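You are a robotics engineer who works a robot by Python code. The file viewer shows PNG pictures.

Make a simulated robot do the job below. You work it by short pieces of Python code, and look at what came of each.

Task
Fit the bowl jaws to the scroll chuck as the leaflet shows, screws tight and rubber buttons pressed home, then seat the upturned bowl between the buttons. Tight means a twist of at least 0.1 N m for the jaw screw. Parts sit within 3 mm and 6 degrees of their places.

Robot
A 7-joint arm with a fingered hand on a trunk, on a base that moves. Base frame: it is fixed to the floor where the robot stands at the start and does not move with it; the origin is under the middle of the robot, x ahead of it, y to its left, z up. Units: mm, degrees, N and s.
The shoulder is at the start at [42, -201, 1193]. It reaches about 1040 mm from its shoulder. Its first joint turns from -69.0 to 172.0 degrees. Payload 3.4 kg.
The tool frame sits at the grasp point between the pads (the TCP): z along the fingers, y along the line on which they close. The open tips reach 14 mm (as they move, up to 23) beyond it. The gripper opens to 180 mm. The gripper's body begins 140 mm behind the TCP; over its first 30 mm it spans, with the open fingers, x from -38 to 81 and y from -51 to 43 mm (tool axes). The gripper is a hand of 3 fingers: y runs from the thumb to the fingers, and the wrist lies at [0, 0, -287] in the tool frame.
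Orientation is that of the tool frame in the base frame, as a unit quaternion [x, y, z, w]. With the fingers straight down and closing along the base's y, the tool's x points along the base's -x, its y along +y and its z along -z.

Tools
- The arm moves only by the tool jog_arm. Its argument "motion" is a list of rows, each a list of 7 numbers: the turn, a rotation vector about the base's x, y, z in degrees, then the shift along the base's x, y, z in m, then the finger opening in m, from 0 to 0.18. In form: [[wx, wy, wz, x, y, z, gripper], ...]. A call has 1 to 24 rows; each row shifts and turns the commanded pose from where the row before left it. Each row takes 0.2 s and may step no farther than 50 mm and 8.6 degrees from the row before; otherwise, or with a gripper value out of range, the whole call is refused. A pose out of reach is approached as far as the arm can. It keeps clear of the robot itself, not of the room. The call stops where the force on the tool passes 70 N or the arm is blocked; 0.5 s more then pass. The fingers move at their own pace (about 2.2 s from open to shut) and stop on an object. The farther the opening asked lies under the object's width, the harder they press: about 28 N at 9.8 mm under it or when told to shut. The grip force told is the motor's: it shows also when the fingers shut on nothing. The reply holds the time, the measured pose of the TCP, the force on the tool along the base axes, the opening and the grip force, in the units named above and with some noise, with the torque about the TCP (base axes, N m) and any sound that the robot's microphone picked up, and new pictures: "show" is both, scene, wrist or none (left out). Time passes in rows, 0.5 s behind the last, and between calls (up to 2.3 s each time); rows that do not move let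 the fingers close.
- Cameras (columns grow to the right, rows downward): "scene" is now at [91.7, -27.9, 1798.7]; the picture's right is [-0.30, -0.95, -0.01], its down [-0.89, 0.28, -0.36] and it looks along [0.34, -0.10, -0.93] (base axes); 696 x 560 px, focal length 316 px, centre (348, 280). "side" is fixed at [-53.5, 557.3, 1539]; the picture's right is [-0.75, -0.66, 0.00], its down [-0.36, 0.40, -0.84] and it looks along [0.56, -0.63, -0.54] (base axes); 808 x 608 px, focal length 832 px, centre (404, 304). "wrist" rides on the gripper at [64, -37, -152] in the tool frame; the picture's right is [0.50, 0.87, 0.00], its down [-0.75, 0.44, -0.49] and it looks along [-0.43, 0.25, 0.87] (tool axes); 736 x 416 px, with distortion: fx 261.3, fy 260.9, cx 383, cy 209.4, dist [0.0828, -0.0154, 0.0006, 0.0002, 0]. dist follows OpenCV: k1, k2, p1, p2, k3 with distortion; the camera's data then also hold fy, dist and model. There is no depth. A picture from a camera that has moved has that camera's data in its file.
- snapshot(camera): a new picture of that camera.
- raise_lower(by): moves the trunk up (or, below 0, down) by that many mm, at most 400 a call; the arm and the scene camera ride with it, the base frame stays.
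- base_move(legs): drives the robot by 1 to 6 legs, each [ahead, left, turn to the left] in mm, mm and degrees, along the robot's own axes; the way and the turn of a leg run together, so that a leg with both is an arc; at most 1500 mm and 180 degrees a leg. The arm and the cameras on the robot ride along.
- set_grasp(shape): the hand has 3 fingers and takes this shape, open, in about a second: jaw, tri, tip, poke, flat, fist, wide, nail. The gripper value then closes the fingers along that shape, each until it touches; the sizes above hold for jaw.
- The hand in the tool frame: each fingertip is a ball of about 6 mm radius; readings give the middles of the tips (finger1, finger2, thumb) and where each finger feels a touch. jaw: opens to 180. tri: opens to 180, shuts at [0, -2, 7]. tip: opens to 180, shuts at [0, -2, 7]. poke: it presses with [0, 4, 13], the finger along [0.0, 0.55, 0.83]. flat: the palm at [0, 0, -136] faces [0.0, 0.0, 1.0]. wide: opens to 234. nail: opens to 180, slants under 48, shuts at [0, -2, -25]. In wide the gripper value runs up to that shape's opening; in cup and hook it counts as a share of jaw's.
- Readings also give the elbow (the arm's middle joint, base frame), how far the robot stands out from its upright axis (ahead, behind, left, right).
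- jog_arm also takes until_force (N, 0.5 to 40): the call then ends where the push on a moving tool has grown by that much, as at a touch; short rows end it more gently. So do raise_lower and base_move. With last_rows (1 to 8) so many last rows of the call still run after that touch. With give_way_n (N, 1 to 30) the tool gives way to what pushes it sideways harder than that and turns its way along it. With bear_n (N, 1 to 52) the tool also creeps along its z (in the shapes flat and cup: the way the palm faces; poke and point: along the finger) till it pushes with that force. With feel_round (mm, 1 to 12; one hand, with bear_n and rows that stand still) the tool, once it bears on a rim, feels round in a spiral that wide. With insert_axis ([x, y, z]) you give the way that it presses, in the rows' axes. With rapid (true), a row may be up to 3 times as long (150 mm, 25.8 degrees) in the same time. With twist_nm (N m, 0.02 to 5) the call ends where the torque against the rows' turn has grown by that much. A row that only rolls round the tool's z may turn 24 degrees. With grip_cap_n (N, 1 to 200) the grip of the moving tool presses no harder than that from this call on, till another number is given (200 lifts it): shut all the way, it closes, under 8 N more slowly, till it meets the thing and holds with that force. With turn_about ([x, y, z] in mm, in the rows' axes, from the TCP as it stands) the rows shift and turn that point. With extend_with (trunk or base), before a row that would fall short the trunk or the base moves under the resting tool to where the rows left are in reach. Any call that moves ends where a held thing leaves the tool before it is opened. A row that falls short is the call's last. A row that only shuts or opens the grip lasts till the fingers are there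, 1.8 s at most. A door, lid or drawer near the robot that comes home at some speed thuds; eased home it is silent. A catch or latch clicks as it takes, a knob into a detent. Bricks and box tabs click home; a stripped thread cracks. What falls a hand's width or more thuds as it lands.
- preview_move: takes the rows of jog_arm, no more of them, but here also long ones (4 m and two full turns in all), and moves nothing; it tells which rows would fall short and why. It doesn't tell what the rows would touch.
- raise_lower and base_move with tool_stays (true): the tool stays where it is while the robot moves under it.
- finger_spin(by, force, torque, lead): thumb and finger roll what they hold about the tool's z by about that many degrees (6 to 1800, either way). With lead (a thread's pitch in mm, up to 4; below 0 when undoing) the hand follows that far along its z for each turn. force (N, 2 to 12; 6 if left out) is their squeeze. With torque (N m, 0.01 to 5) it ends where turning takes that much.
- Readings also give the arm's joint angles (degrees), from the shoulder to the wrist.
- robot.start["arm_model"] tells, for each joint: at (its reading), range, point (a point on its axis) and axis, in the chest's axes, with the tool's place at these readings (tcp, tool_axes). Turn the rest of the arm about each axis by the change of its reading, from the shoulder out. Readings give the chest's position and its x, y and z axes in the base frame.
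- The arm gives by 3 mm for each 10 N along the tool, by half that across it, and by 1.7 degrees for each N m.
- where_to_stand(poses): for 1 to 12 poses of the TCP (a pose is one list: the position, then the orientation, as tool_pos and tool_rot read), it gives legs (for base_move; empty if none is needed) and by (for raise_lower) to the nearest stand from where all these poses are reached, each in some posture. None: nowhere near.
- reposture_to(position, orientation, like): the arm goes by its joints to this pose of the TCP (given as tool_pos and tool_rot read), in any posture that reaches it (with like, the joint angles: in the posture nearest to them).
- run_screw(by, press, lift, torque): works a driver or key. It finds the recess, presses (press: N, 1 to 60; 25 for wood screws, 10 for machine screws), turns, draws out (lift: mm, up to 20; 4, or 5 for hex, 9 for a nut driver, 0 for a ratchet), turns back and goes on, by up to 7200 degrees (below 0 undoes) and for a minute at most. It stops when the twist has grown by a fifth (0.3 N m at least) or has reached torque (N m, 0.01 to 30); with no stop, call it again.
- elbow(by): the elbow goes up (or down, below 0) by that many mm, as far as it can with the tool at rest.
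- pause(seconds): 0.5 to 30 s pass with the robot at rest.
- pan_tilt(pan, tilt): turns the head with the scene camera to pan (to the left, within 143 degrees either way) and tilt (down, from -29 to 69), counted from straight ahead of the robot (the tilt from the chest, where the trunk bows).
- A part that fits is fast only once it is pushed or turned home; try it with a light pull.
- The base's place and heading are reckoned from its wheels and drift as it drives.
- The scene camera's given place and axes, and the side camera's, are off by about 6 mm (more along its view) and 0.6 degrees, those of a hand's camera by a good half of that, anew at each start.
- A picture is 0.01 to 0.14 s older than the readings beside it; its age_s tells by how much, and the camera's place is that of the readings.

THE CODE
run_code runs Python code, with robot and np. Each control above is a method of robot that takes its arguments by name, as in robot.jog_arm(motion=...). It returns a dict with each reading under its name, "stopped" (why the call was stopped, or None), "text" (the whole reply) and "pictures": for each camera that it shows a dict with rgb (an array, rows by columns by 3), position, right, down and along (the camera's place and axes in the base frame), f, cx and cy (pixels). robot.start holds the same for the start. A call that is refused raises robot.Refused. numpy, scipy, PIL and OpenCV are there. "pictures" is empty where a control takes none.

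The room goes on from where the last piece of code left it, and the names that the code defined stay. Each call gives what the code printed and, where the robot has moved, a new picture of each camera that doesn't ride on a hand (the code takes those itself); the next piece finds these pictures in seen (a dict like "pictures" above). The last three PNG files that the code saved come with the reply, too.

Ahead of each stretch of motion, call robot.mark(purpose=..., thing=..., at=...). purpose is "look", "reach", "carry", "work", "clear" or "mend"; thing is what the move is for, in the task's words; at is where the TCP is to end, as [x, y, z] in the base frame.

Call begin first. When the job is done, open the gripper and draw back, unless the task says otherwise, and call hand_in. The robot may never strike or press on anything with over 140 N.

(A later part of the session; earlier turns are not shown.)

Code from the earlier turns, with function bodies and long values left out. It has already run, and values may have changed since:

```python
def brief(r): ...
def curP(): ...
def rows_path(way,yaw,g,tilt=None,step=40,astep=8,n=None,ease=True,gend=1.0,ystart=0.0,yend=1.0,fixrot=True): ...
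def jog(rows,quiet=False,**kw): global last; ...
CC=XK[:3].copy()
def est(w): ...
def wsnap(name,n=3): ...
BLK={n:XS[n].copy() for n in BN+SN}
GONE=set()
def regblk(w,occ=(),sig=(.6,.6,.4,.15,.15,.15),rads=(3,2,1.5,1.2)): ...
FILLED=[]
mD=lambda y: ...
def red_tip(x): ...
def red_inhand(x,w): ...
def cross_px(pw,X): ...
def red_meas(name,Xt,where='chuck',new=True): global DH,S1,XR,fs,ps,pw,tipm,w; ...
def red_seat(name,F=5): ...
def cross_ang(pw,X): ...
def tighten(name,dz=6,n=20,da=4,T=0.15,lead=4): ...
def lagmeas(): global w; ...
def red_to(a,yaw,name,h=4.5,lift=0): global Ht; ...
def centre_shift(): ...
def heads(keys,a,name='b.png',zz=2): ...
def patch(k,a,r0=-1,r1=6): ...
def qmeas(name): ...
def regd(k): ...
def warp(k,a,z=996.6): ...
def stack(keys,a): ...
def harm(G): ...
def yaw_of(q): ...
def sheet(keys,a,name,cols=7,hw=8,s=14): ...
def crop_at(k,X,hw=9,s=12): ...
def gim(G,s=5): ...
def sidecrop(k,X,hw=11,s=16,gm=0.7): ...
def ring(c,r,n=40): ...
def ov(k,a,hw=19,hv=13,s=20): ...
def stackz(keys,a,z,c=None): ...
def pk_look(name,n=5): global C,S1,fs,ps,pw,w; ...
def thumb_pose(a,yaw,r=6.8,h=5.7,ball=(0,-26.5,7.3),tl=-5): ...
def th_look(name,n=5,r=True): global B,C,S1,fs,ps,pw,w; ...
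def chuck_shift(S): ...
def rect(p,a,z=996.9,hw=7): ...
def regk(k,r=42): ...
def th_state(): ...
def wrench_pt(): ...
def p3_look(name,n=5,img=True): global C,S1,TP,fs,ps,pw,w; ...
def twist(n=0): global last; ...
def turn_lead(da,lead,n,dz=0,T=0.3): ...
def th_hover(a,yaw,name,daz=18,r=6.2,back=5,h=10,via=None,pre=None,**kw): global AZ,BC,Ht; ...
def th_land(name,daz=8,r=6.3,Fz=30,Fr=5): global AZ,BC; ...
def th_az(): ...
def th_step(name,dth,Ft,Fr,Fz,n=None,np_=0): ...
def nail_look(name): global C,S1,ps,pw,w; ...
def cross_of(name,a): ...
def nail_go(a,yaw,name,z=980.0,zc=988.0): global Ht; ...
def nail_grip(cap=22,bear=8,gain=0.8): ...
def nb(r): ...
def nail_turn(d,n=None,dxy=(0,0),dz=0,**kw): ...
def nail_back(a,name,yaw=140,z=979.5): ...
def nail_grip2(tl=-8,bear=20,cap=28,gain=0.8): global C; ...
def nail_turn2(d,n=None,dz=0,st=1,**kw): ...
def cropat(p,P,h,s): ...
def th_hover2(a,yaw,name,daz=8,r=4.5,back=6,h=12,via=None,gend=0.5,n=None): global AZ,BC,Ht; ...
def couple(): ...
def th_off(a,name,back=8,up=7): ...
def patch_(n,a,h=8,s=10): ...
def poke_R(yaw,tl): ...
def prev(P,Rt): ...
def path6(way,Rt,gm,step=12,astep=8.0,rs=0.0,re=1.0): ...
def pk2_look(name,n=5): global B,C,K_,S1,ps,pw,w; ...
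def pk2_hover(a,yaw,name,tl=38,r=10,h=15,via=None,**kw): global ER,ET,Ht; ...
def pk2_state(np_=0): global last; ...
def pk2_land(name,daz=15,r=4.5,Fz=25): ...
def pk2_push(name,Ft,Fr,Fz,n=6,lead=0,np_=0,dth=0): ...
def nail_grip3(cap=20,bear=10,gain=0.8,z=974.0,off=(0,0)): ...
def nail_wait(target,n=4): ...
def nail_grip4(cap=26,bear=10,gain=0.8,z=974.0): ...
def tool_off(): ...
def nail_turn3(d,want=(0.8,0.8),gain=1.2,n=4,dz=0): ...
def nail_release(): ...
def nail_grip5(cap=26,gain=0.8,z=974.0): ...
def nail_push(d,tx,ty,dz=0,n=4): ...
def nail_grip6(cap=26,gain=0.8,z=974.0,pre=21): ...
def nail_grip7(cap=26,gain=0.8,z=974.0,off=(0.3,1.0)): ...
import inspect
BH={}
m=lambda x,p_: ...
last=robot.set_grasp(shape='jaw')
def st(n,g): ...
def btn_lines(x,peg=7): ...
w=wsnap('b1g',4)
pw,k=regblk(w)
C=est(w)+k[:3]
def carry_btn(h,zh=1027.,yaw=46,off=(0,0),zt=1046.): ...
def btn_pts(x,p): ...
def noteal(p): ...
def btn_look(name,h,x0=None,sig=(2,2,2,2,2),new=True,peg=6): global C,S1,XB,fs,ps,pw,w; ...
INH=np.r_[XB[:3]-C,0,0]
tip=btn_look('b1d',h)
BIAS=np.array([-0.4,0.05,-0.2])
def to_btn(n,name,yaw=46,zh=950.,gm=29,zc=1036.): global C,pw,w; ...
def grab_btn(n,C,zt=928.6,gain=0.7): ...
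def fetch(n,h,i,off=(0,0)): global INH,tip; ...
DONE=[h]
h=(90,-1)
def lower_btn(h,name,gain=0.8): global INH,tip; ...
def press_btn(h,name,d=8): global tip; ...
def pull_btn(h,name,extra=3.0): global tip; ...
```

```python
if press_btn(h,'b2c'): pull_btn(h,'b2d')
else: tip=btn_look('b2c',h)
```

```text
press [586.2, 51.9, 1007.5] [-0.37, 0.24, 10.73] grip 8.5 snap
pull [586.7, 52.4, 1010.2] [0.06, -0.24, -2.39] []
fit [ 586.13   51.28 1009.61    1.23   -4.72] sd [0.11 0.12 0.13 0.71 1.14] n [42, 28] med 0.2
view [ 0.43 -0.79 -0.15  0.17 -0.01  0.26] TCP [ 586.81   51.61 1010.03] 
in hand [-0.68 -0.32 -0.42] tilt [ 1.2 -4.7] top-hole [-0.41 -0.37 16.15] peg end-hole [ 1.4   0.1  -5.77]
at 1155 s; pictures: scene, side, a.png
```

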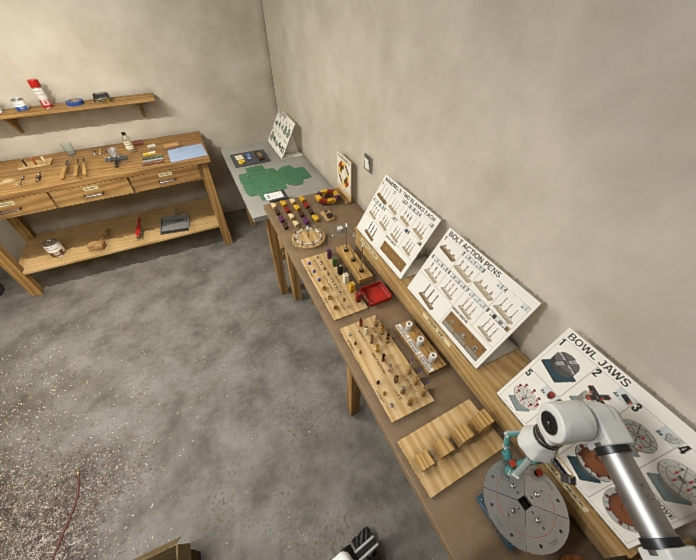

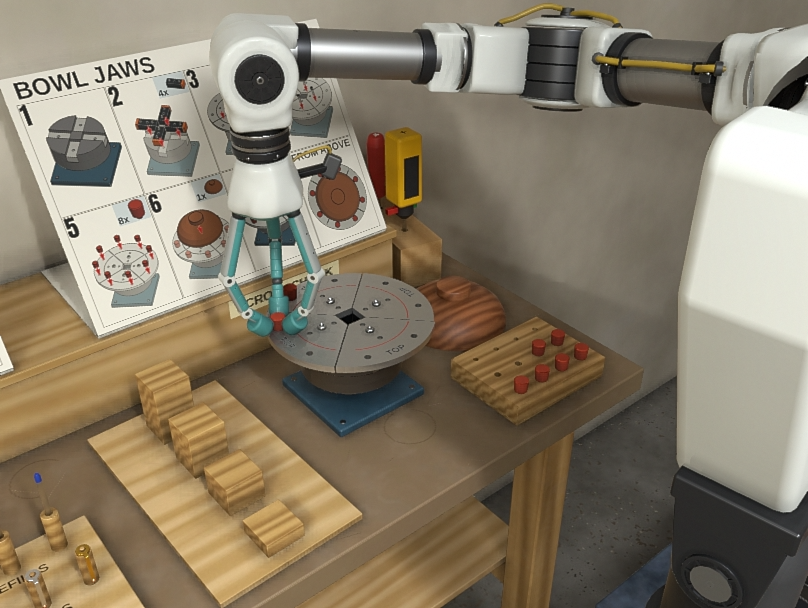

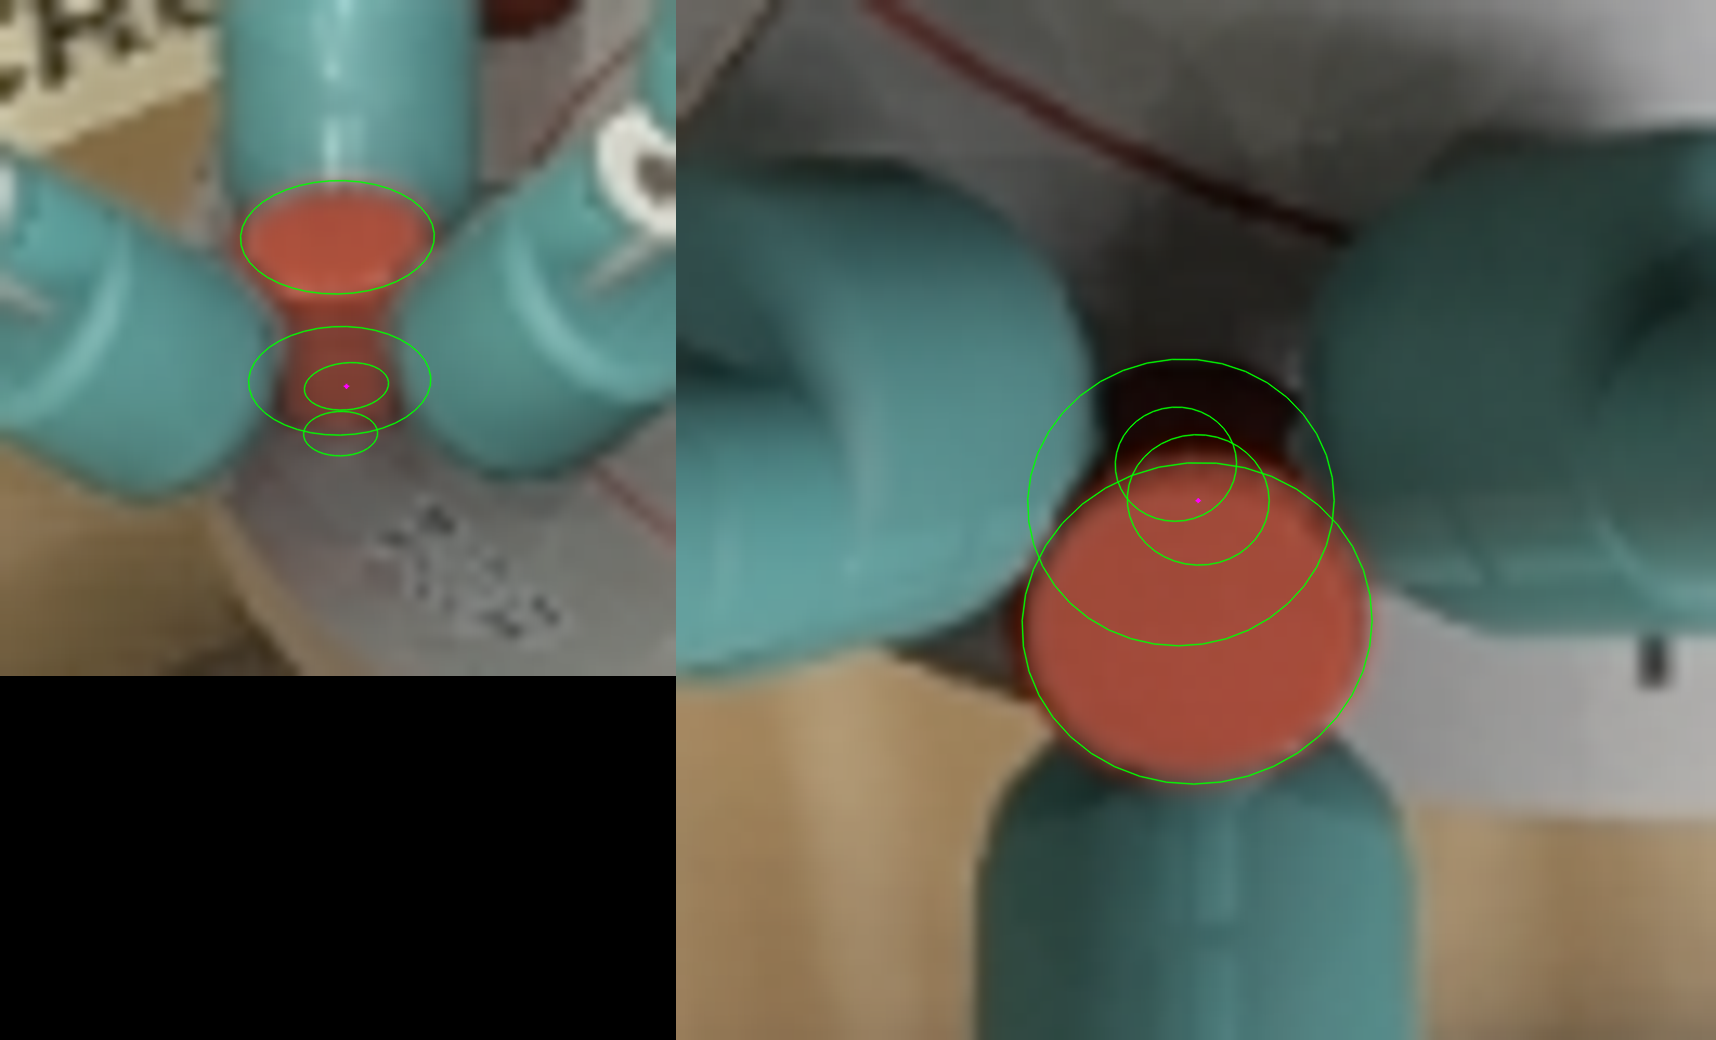

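```python
src=inspect.getsource(btn_look).replace('hs=26,hw=40,s=13','hs=26,hw=34,s=8'); exec(src)
BIAS=np.array([-0.4,-0.15,0.0])
def one_btn(n,hh,i):
    global h,tip
    FILLED.append((BH[h],9,17)) if h not in DONE else None
    if h not in DONE: DONE.append(h)
    h=hh; fetch(n,h,i)
    if n not in GONE or last['stopped']: return
    e=XB[:3]-BIAS-BH[h]
    if np.hypot(*e[:2])>4 or np.abs(XB[3:]-[0.7,-3.3]).max()>4 or not 24<e[2]<38: print('check hover'); return
    z=lower_btn(h,'b%db'%i)
    if z>19 or np.hypot(*(XB[:2]-BIAS[:2]-BH[h][:2]))>1.6: print('not in the hole'); return
    s0='snap' in last['text']
    if press_btn(h,'b%dc'%i) or s0: pull_btn(h,'b%dd'%i,extra=3.5)
    else: tip=btn_look('b%dc'%i,h)
one_btn('u3',(0,-1),3)
```

```text
hover [386.6, -205.0, 950.1] None 29.2
view [-0.03 -0.28 -0.06  0.18 -0.07 -0.12] TCP-button [-0.9 -0.1 23.4]
grip [390.1, -205.8, 927.4] 14.7 7.8 [[9.1, 5.4, 6.9], [-7.8, 5.7, 7.0], [0.2, -6.9, 5.7]] [-0.04, 0.15, 0.11]
tool_pos: [611.2, -64.3, 1027.7] | contact_force: [0.4, -0.2, -0.3] | wrist_torque: [0.02, -0.02, 0.02] | opening: 14.3 | finger_force: 5.8 | fingertips: [[11.0, 7.6, 6.4], [-10.7, 5.4, 7.0], [0.2, -11.6, 6.9]] | joint angles: [78.5, 32.2, -73.0, 82.7, -101.7, 99.3, 92.2] | rpy [-0.06  0.15 45.9 ]
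   >> mean force: [0.66, -0.03, 0.16] / touch: [[8.4, 4.3, 6.2], [-5.9, 4.1, 7.3], [-1.6, -7.7, 8.0]] / joints allow a turn about the tool's z of: [80.0, -260.0] / stops so far: 2, the hardest at 88 N
fit [ 611.72  -64.91 1026.54    0.9    -2.34] sd [0.11 0.12 0.15 0.7  1.3 ] n [42, 28] med 0.22000000000000003
view [ 0.28 -0.63 -0.28  0.17 -0.11  0.3 ] TCP [ 612.13  -65.07 1027.44] 
in hand [-0.42  0.17 -0.9 ] tilt [ 0.9 -2.3] top-hole [-1.12  1.24 33.07] peg end-hole [-0.22  1.59 11.09]
stopped: stopped in row 7: the force on the tool changed by as much as was asked; the commanded pose now lies on the row's line, as far along as the tool got | tool_pos: [613.1, -66.9, 1014.3] | contact_force: [0.3, 0.5, 0.5] | wrist_torque: [0.02, -0.03, 0.01] | opening: 14.7 | finger_force: 7.4 | fingertips: [[10.9, 8.0, 6.6], [-10.7, 5.4, 7.0], [0.2, -11.6, 6.9]] | joint angles: [77.5, 32.5, -73.3, 82.6, -102.4, 98.1, 91.8] | rpy [ 0.   0.  45.9]
   >> touch: [[8.2, 3.7, 5.2], [-7.4, 5.3, 6.7], [0.0, -7.9, 6.0]] / joints allow a turn about the tool's z of: [80.0, -260.0] / stops so far: 2, the hardest at 88 N / stopped in row 7: the force on the tool changed by as much as was asked; the commanded pose now lies on the row's line, as far along as the tool got
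fit [ 611.81  -66.4  1014.65    1.27   -3.92] sd [0.1  0.11 0.13 0.62 1.16] n [42, 28] med 0.20400000000000001
view [-0.01  0.43 -0.17  0.17 -0.06  0.21] TCP [ 613.34  -66.72 1014.64] 
in hand [-1.53  0.33  0.01] tilt [ 1.3 -3.9] top-hole [-1.03 -0.25 21.17] peg end-hole [ 0.48  0.24 -0.77]
not in the hole
at 1169 s; pictures: scene, side, a.png
```

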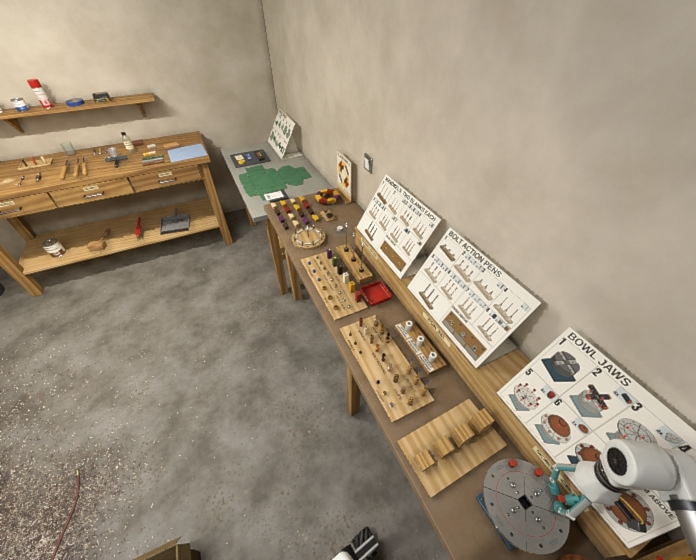

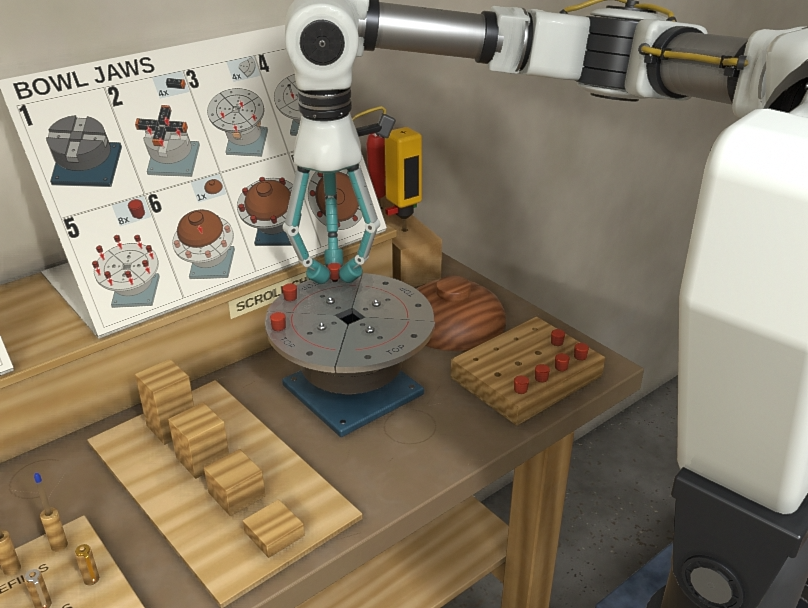

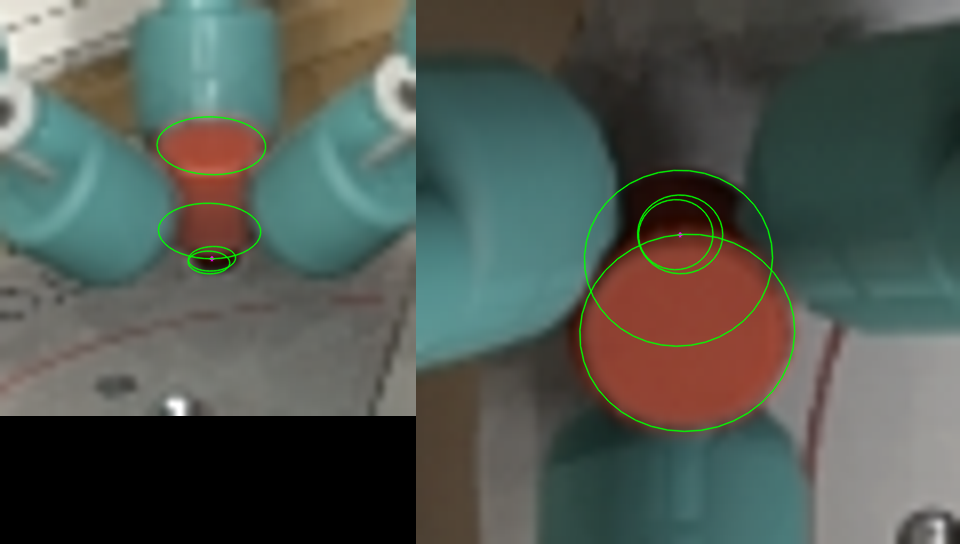

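```python
robot.mark(purpose='carry',thing='rubber button',at=[float(BH[h][0]),float(BH[h][1]),1011.])
jog([[0,0,0,0.0005,0.0001,0,0],[0,0,0,0.0005,0.0001,-0.001,0]]+[[0,0,0,0,0,-0.0015,0]]*3,until_force=4)
INH=np.r_[XB[:3]-C,XB[3:]]
tip=btn_look('b3b2',h)
```

```text
tool_pos: [613.0, -66.5, 1009.7] | contact_force: [0.5, 0.2, 2.9] | wrist_torque: [0.0, -0.01, -0.01] | opening: 13.7 | finger_force: 7.8 | fingertips: [[10.3, 6.8, 7.0], [-10.7, 5.4, 7.0], [-0.4, -11.2, 7.1]] | joint angles: [77.2, 32.4, -73.4, 82.4, -102.7, 97.7, 91.7] | rpy [ 0.   0.  45.9]
   >> touch: [[8.1, 3.9, 6.7], [-6.5, 4.9, 6.8], [-0.9, -8.2, 6.3]] / joints allow a turn about the tool's z of: [80.0, -260.0] / stops so far: 2, the hardest at 88 N
fit [ 612.29  -66.19 1010.11    0.89   -3.93] sd [0.1  0.11 0.12 0.65 1.09] n [42, 28] med 0.13999999999999999
view [ 0.37 -0.05 -0.08  0.11 -0.09  0.22] TCP [ 613.73  -66.53 1009.97] 
in hand [-1.44  0.35  0.14] tilt [ 0.9 -3.9] top-hole [-0.55 -0.04 16.63] peg end-hole [ 0.96  0.3  -5.31]
at 1171 s; pictures: scene, side, a.png
```

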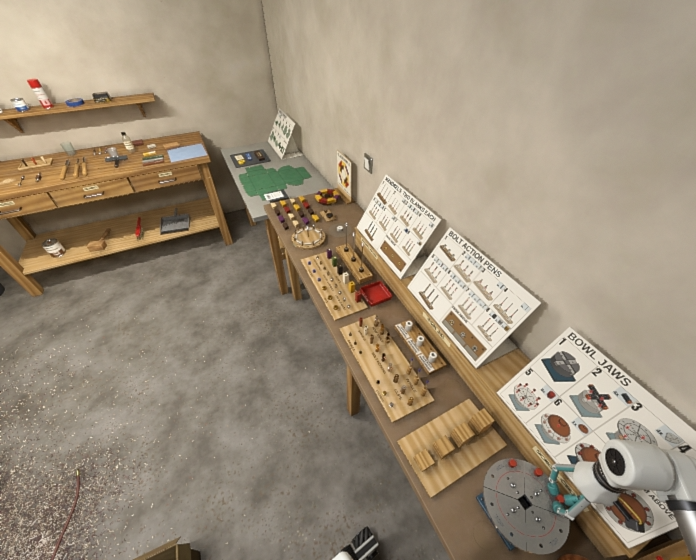

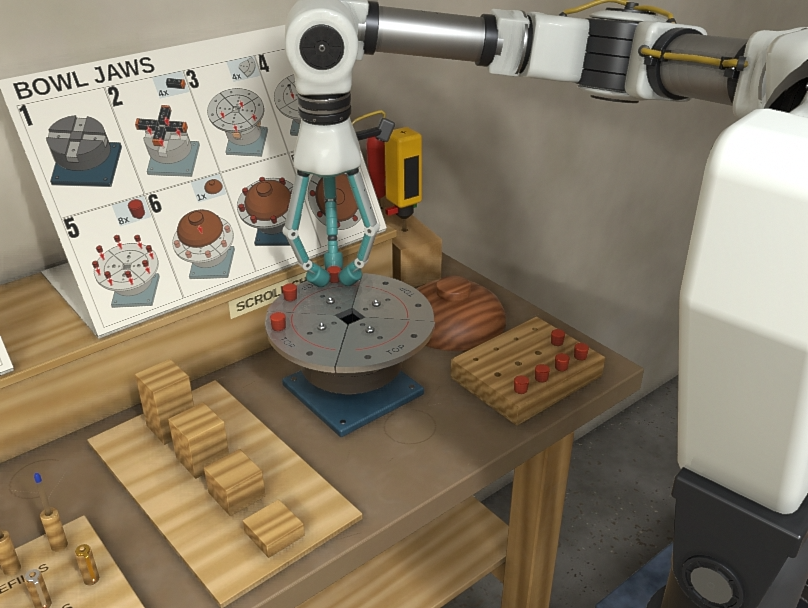

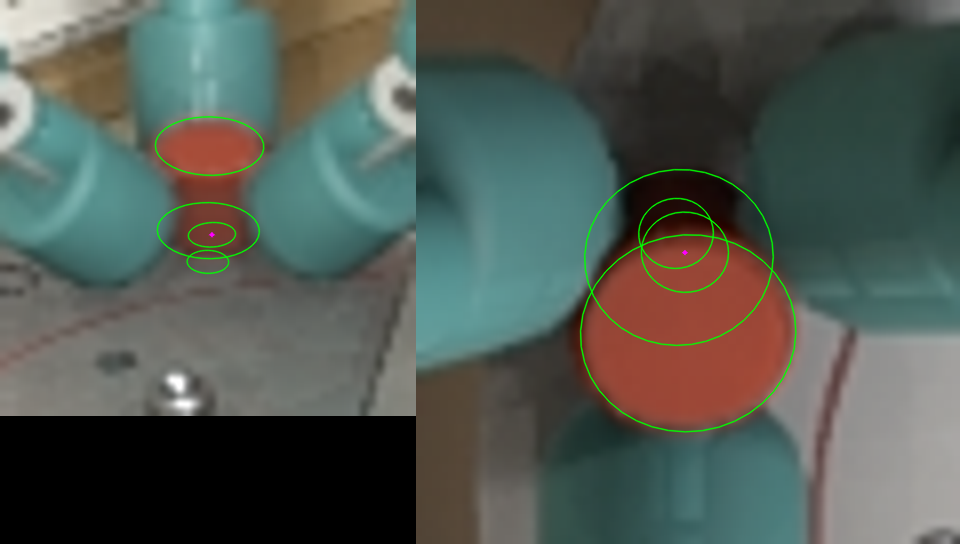

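```python
if press_btn(h,'b3c'): pull_btn(h,'b3d',extra=3.5)
else: tip=btn_look('b3c',h); print(last['touch'])
```

```text
press [613.3, -65.7, 1005.0] [-0.03, -1.88, 11.74] grip 8.0 snap
pull [613.0, -67.0, 1008.2] [0.5, 1.03, -3.59] []
fit [ 612.38  -65.64 1009.1     0.27   -4.15] sd [0.09 0.11 0.12 0.67 1.09] n [42, 28] med 0.15600000000000003
view [ 0.32 -0.09 -0.02  0.26 -0.13  0.22] TCP [ 613.58  -66.84 1008.47] 
in hand [-1.19  1.2   0.64] tilt [ 0.3 -4.2] top-hole [-0.45  0.51 15.63] peg end-hole [ 1.14  0.61 -6.32]
at 1173 s; pictures: scene, side, a.png
```

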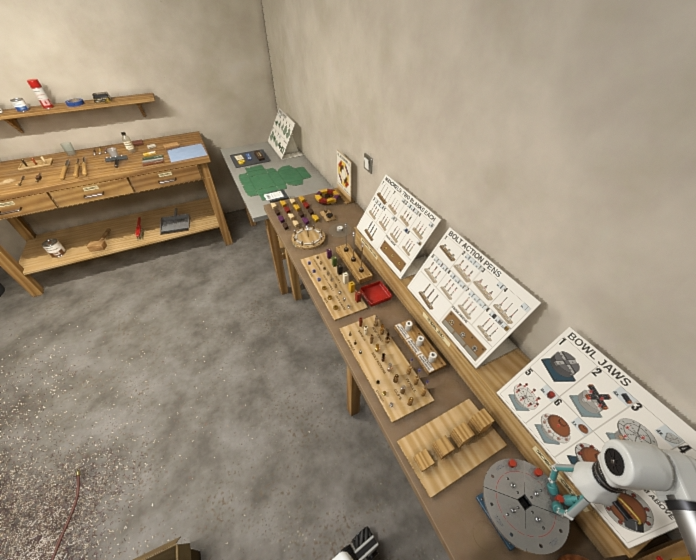

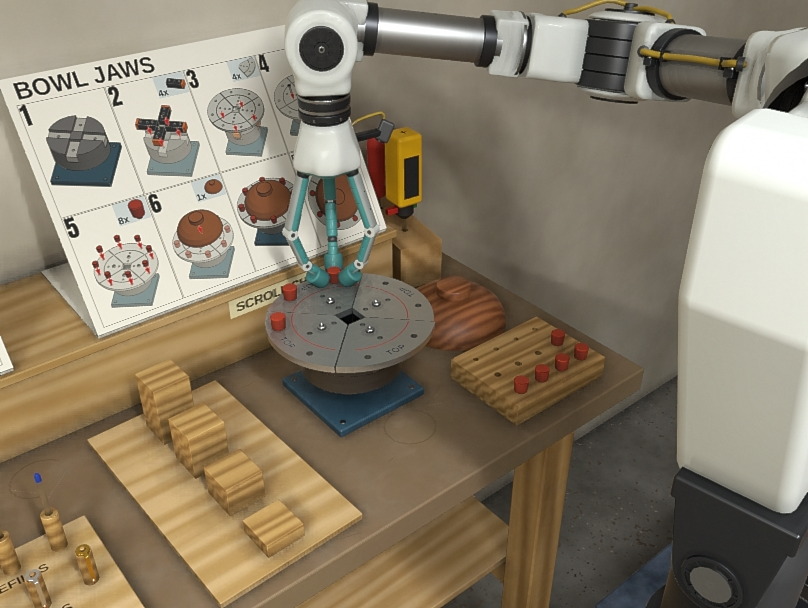

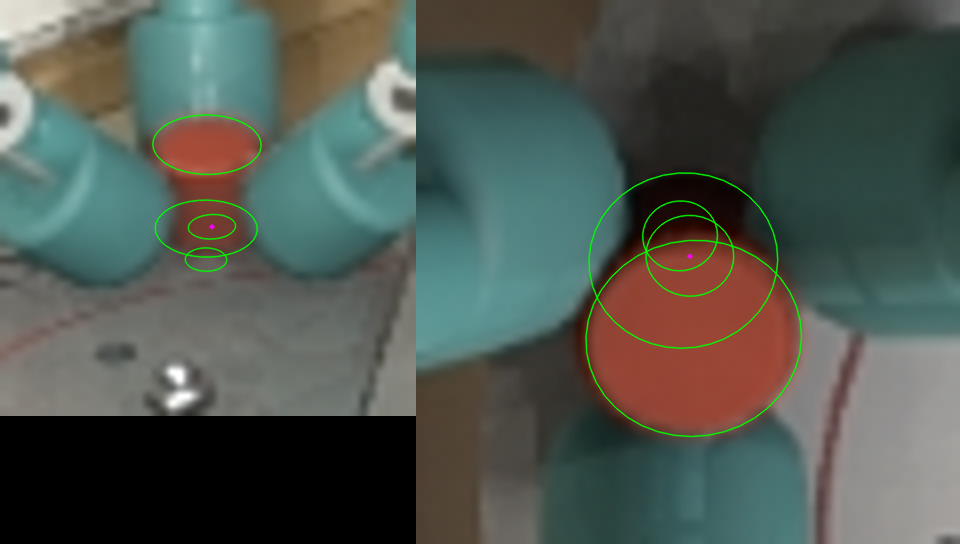

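```python
BIAS=np.array([-0.42,0.05,0.0])
def nudge_btn(h,name):
    global tip,INH
    e=-(XB[:2]-BIAS[:2]-BH[h][:2]); L=np.hypot(*e); e=e/max(L,1e-6)*max(L*1.3,0.8)
    jog([[0,0,0,float(e[0]/2000),float(e[1]/2000),0,0],[0,0,0,float(e[0]/2000),float(e[1]/2000),-0.001,0]]+[[0,0,0,0,0,-0.0015,0]]*3,until_force=4)
    INH=np.r_[XB[:3]-C,XB[3:]]; tip=btn_look(name,h); return XB[2]-BH[h][2]
def fetch(n,h,i,off=(0,0)):
    global tip,INH
    k=to_btn(n,'b%dh'%i)
    if last['stopped'] or np.abs(k[:3]).max()>2.5 or np.abs((C-BLK[n])[:2]).max()>4: print('check'); return
    if not grab_btn(n,C,zt=929.3,gain=0.6): print('check grip'); return
    GONE.add(n); carry_btn(h,off=off,zh=1024.5); INH=np.array([0,0.7,-1.8,0.9,-3.3])
    tip=btn_look('b%da'%i,h)
def one_btn(n,hh,i):
    global h,tip
    if h not in DONE: DONE.append(h); FILLED.append((BH[h],9,17))
    h=hh; fetch(n,h,i)
    if n not in GONE or last['stopped']: return
    e=XB[:3]-BIAS-BH[h]
    if np.hypot(*e[:2])>4 or np.abs(XB[3:]-[0.7,-3.3]).max()>4 or not 22<e[2]<38: print('check hover'); return
    z=lower_btn(h,'b%db'%i); s0='snap' in last['text']
    if 19<z<23 and np.hypot(*(XB[:2]-BIAS[:2]-BH[h][:2]))<2.5: z=nudge_btn(h,'b%dn'%i); s0|='snap' in last['text']
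    if z>19 or np.hypot(*(XB[:2]-BIAS[:2]-BH[h][:2]))>1.6: print('not in the hole'); return
    if press_btn(h,'b%dc'%i) or s0: pull_btn(h,'b%dd'%i,extra=3.5)
    else: tip=btn_look('b%dc'%i,h)
one_btn('u4',(90,1),4)
```

```text
hover [382.9, -242.6, 950.0] None 31.7
view [-0.    0.17 -0.    0.13  0.03 -0.15] TCP-button [ 1.4 -1.5 23.4]
grip [381.1, -240.6, 930.8] 13.7 8.5 [[8.5, 5.2, 6.2], [-7.0, 3.7, 6.7], [0.2, -8.5, 6.6]] [-0.08, -0.14, 0.04]
tool_pos: [522.6, 62.9, 1023.8] | contact_force: [-0.9, -1.1, -0.8] | wrist_torque: [0.03, 0.01, 0.01] | opening: 13.9 | finger_force: 7.8 | fingertips: [[10.5, 6.0, 7.4], [-10.9, 5.6, 7.8], [-0.2, -11.6, 6.5]] | joint angles: [79.8, 21.2, -77.9, 92.5, -99.8, 98.7, 113.6] | rpy [ 0.04  0.11 46.01]
   >> mean force: [-0.46, -0.25, -0.53] / touch: [[7.6, 3.7, 7.1], [-6.9, 3.9, 6.7], [0.2, -9.1, 7.0]] / joints allow a turn about the tool's z of: [60.0, -280.0] / stops so far: 2, the hardest at 88 N
fit [ 522.51   61.85 1022.14    0.86   -3.54] sd [0.13 0.11 0.14 0.7  1.11] n [42, 28] med 0.26
view [ 1.55 -0.64  0.84  0.13  0.15  0.13] TCP [ 524.03   62.21 1024.82] 
in hand [-1.52 -0.36 -2.68] tilt [ 0.9 -3.5] top-hole [ 0.79 -1.09 28.14] peg end-hole [ 2.15 -0.76  6.18]
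tool_pos: [520.2, 64.3, 1013.5] | contact_force: [1.3, -0.2, 3.5] | wrist_torque: [0.03, -0.03, -0.03] | opening: 13.9 | finger_force: 8.1 | fingertips: [[10.5, 6.0, 7.4], [-10.9, 5.6, 7.8], [0.7, -13.0, 6.4]] | joint angles: [78.9, 21.1, -78.5, 92.6, -100.7, 97.8, 113.7] | rpy [ 0.    0.   46.01]
   >> touch: [[8.4, 3.7, 5.8], [-7.2, 3.5, 6.4], [0.1, -9.1, 6.5]] / joints allow a turn about the tool's z of: [60.0, -280.0] / stops so far: 2, the hardest at 88 N
fit [ 520.89   62.8  1010.5     0.43   -4.98] sd [0.1  0.1  0.13 0.65 1.19] n [42, 28] med 0.17600000000000002
view [ 0.66 -0.74 -0.81  0.13  0.11  0.2 ] TCP [ 521.63   63.44 1012.78] 
in hand [-0.74 -0.64 -2.28] tilt [ 0.4 -5. ] top-hole [-0.83 -0.14 16.49] peg end-hole [ 1.08  0.03 -5.42]
press [521.2, 64.5, 1008.4] [0.28, -0.93, 12.24] grip 8.0 snap
pull [521.7, 63.4, 1009.7] [-0.59, -0.98, -5.49] []
fit [ 521.47   62.88 1009.56    0.94   -3.98] sd [0.1  0.11 0.13 0.67 1.07] n [42, 28] med 0.20400000000000001
view [-0.07 -0.68  0.4   0.21  0.05  0.19] TCP [ 522.07   63.03 1010.13] 
in hand [-0.6  -0.15 -0.58] tilt [ 0.9 -4. ] top-hole [-0.25 -0.06 15.55] peg end-hole [ 1.28  0.3  -6.39]
at 1190 s; pictures: scene, side, a.png
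```

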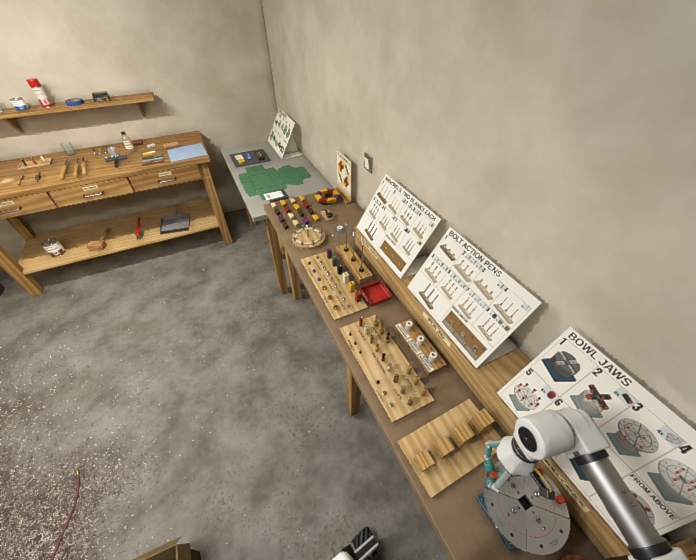

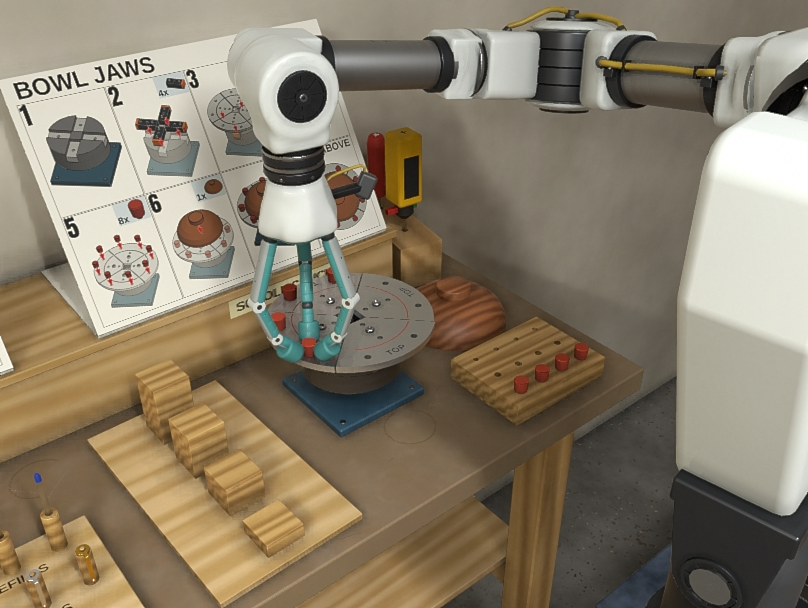

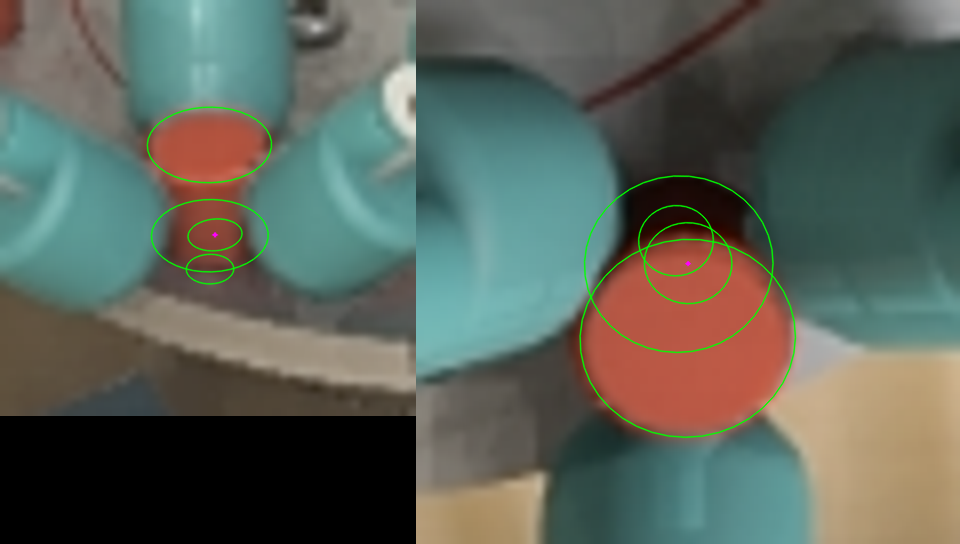

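```python
ok=True
for n_ in ['u5','u8']:
    d1=np.r_[BLK[n_][:2],1036]-curP(); r=robot.preview_move(motion=[[0,0,0,*map(float,d1/1000),0.029],[0,0,0,0,0,-0.107,0.029]])
    t=r['text'] if isinstance(r,dict) else r; print(n_,t[:300])
print(robot.start['arm_model'] if False else '')
```

```text
u5 every row is in reach
fingertips at the last pose, as now bent (base frame): [[350.0, -131.0, 925.0], [366.0, -116.0, 925.0], [371.0, -136.0, 925.0]]
u8 every row is in reach
fingertips at the last pose, as now bent (base frame): [[330.0, -237.0, 925.0], [346.0, -222.0, 925.0], [352.0, -242.0, 925.0]]
at 1190 s; pictures: scene, side
```

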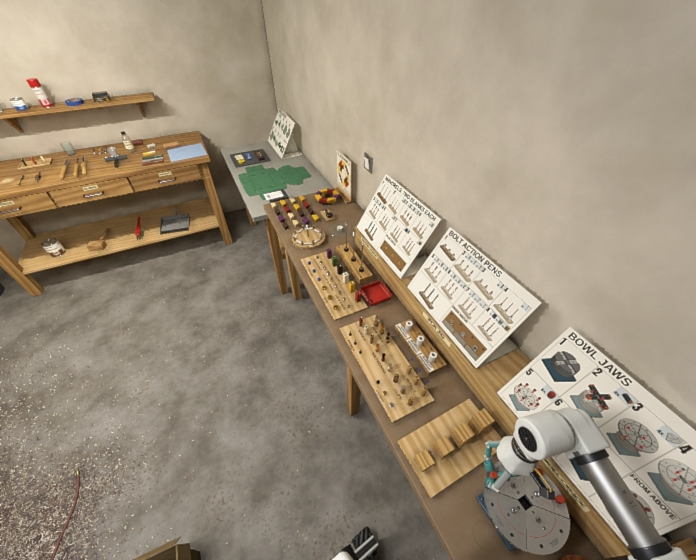

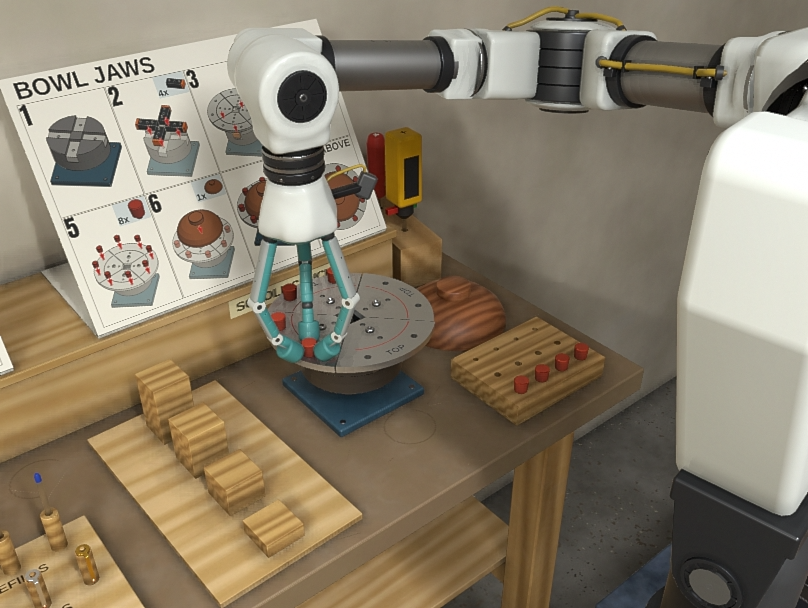

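```python
one_btn('u5',(270,1),5)
```

```text
hover [361.6, -127.3, 947.4] None 28.7
view [ 0.73  0.63 -0.37  0.15 -0.09  0.  ] TCP-button [ 0.4  0.9 20.6]
grip [361.2, -128.0, 932.7] 14.7 8.5 [[7.9, 3.5, 5.4], [-7.9, 4.6, 7.3], [-0.5, -6.8, 6.7]] [0.16, 0.16, 0.18]
tool_pos: [561.4, -103.5, 1024.4] | contact_force: [-0.3, -0.4, -0.6] | wrist_torque: [-0.02, 0.0, -0.01] | opening: 14.6 | finger_force: 8.1 | fingertips: [[10.4, 6.9, 6.7], [-11.8, 5.7, 6.6], [0.4, -11.3, 6.3]] | joint angles: [78.0, 41.6, -74.6, 95.5, -99.0, 97.6, 96.1] | rpy [-0.13 -0.32 45.8 ]
   >> mean force: [0.43, -0.23, -0.26] / touch: [[7.7, 4.6, 6.1], [-7.9, 6.0, 6.8], [-0.3, -8.1, 6.7]] / joints allow a turn about the tool's z of: [80.0, -260.0] / stops so far: 2, the hardest at 88 N
fit [ 560.51 -103.27 1019.72   -0.18   -3.84] sd [0.16 0.13 0.15 0.82 1.34] n [35, 27] med 0.328
view [ 0.91 -0.76 -1.02  0.27  0.02  0.12] TCP [ 562.06 -104.43 1023.76] 
in hand [-1.55  1.17 -4.04] tilt [-0.2 -3.8] top-hole [ 1.    0.65 26.38] peg end-hole [2.48 0.58 4.43]
tool_pos: [558.9, -104.5, 1013.4] | contact_force: [-0.4, 0.0, 3.1] | wrist_torque: [0.01, 0.02, 0.0] | opening: 15.2 | finger_force: 7.8 | fingertips: [[10.9, 6.5, 6.4], [-11.1, 5.5, 6.8], [-1.1, -12.4, 7.2]] | joint angles: [77.0, 41.9, -75.0, 95.8, -99.8, 96.6, 96.2] | rpy [-0.07 -0.47 45.9 ]
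   >> touch: [[7.6, 4.0, 6.2], [-8.7, 4.9, 6.0], [0.2, -8.2, 6.2]] / joints allow a turn about the tool's z of: [80.0, -260.0] / heard: snap / stops so far: 2, the hardest at 88 N
fit [ 558.38 -104.2  1009.18    0.69   -3.96] sd [0.13 0.11 0.15 0.64 1.16] n [38, 26] med 0.22400000000000003
view [ 0.17  0.38 -0.83  0.21  0.07  0.12] TCP [ 559.56 -104.4  1012.66] 
in hand [-1.18  0.2  -3.49] tilt [ 0.7 -4. ] top-hole [-1.12 -0.29 15.83] peg end-hole [ 0.4  -0.02 -6.11]
press [557.9, -105.0, 1009.8] [-0.16, -0.64, 11.26] grip 8.2 no sound
pull [559.8, -104.9, 1011.2] [0.68, 0.49, -3.32] []
fit [ 558.46 -104.06 1009.02    0.48   -5.1 ] sd [0.1  0.1  0.13 0.59 1.15] n [42, 28] med 0.168
view [ 0.32  0.18 -0.42  0.14  0.06  0.13] TCP [ 560.1  -104.76 1011.12] 
in hand [-1.64  0.7  -2.09] tilt [ 0.5 -5.1] top-hole [-1.05 -0.15 15.68] peg end-hole [ 0.91  0.04 -6.23]
at 1207 s; pictures: scene, side, a.png
```

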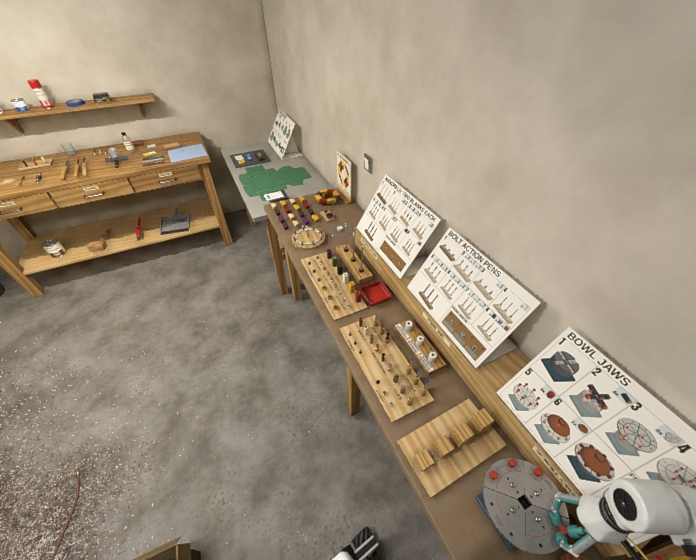

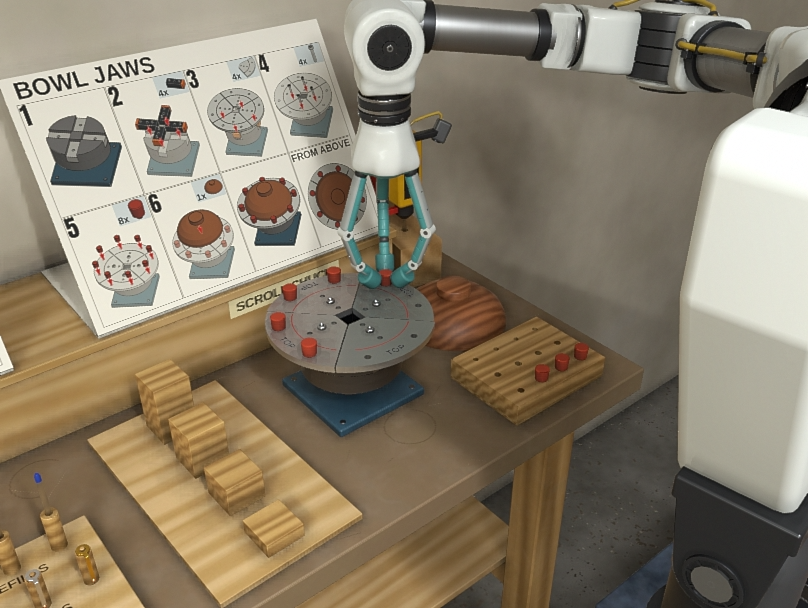

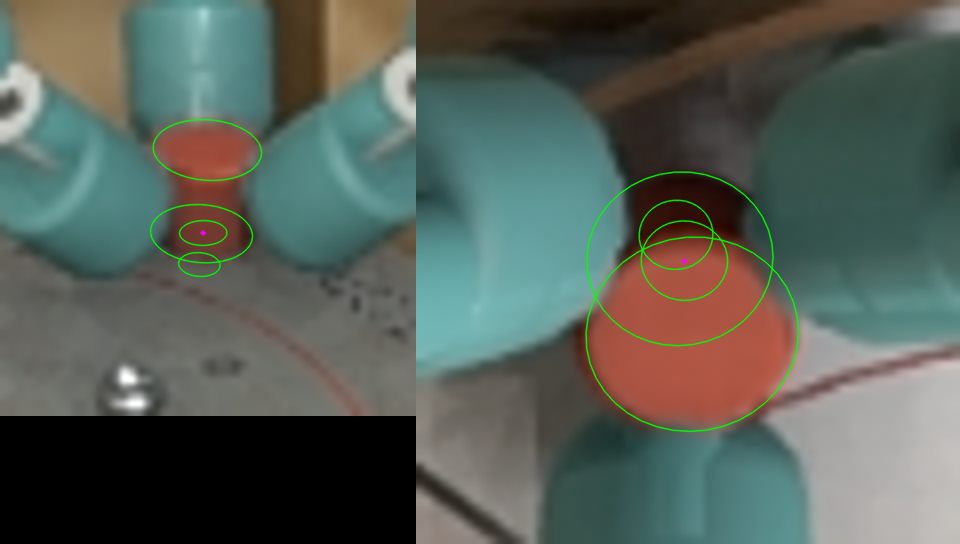

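```python
def pull_btn(h,name,extra=3.0):
    global tip
    robot.mark(purpose='work',thing='rubber button: light pull to check',at=[float(BH[h][0]),float(BH[h][1]),1012.])
    d=last.get('mean force',last['contact_force'])[2]/1.9+extra
    jog([[0,0,0,0,0,d/3/1000,0]]*3+st(2,0),quiet=True); print('pull',last['tool_pos'],last['mean force'],[l for l in last['text'].split('\n') if 'heard' in l])
    tip=btn_look(name,h)
def one_btn(n,hh,i):
    global h,tip
    if h not in DONE: DONE.append(h); FILLED.append((BH[h],9,17))
    h=hh; fetch(n,h,i)
    if n not in GONE or last['stopped']: return
    e=XB[:3]-BIAS-BH[h]
    if np.hypot(*e[:2])>4 or np.abs(XB[3:]-[0.7,-3.3]).max()>4 or not 22<e[2]<38: print('check hover'); return
    z=lower_btn(h,'b%db'%i); s0='snap' in last['text']
    if 19<z<23 and np.hypot(*(XB[:2]-BIAS[:2]-BH[h][:2]))<2.5: z=nudge_btn(h,'b%dn'%i); s0|='snap' in last['text']
    if z>19 or np.hypot(*(XB[:2]-BIAS[:2]-BH[h][:2]))>1.6: print('not in the hole'); return
    if s0 or press_btn(h,'b%dc'%i): pull_btn(h,'b%dd'%i,extra=3.5)
    else: tip=btn_look('b%dc'%i,h)
one_btn('u6',(180,-1),6)
```

```text
hover [354.3, -162.0, 950.5] None 29.4
view [-0.29  0.21  1.72  0.16  0.04  0.08] TCP-button [-1.1  0.5 25.9]
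grip [354.6, -162.2, 927.3] 15.1 5.9 [[6.8, 2.9, 6.7], [-6.0, 4.5, 6.3], [-1.3, -8.9, 6.9]] [-0.31, -0.17, 0.13]
tool_pos: [469.2, 24.3, 1025.6] | contact_force: [0.2, 0.4, 0.0] | wrist_torque: [0.0, 0.02, -0.04] | opening: 15.1 | finger_force: 5.8 | fingertips: [[9.2, 5.3, 6.5], [-10.4, 7.4, 7.3], [0.2, -13.3, 7.3]] | joint angles: [80.6, 28.7, -80.1, 105.7, -97.2, 97.2, 119.5] | rpy [ 0.06 -0.15 46.26]
   >> mean force: [0.03, -0.07, -0.62] / touch: [[6.8, 3.2, 7.1], [-8.2, 4.9, 5.8], [-0.3, -9.2, 7.4]] / joints allow a turn about the tool's z of: [50.0, -290.0] / stops so far: 2, the hardest at 88 N
fit [ 470.01   24.19 1023.81    1.6    -4.56] sd [0.11 0.11 0.13 0.65 1.18] n [42, 28] med 0.188
view [ 1.64 -0.45  0.19  0.02  0.16  0.18] TCP [ 470.63   24.17 1025.92] 
in hand [-0.62  0.02 -2.11] tilt [ 1.6 -4.6] top-hole [ 1.64 -1.07 29.95] peg end-hole [ 3.38 -0.46  8.03]
tool_pos: [467.2, 27.0, 1011.2] | contact_force: [0.7, -0.4, 3.2] | wrist_torque: [-0.02, -0.01, 0.02] | opening: 15.3 | finger_force: 7.9 | fingertips: [[9.2, 5.3, 6.5], [-11.3, 6.3, 6.1], [0.2, -13.3, 7.3]] | joint angles: [79.4, 28.5, -80.8, 105.9, -98.6, 96.2, 119.8] | rpy [ 0.02 -0.26 46.26]
   >> touch: [[7.2, 3.0, 6.5], [-8.1, 3.8, 5.6], [-1.6, -8.9, 6.8]] / joints allow a turn about the tool's z of: [50.0, -290.0] / stops so far: 2, the hardest at 88 N
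fit [ 467.73   25.78 1010.29    0.13   -6.06] sd [0.1  0.12 0.14 0.78 1.26] n [42, 28] med 0.21600000000000003
view [ 1.19 -0.92  0.83  0.11  0.2   0.2 ] TCP [ 468.29   25.96 1011.93] 
in hand [-0.55 -0.18 -1.63] tilt [ 0.1 -6.1] top-hole [-0.64  0.51 16.43] peg end-hole [ 1.68  0.56 -5.45]
press [466.9, 24.9, 1007.1] [0.94, -0.92, 11.0] grip 8.2 snap
pull [466.4, 25.8, 1009.5] [1.15, -0.32, -3.83] []
fit [ 467.96   25.37 1009.49    0.52   -4.59] sd [0.09 0.11 0.13 0.71 1.12] n [42, 28] med 0.20800000000000002
view [ 1.57 -1.01  0.22  0.09  0.15  0.26] TCP [ 468.05   25.08 1009.89] 
in hand [-0.09  0.29 -0.4 ] tilt [ 0.5 -4.6] top-hole [-0.42  0.11 15.62] peg end-hole [ 1.34  0.31 -6.31]
at 1223 s; pictures: scene, side, a.png
```

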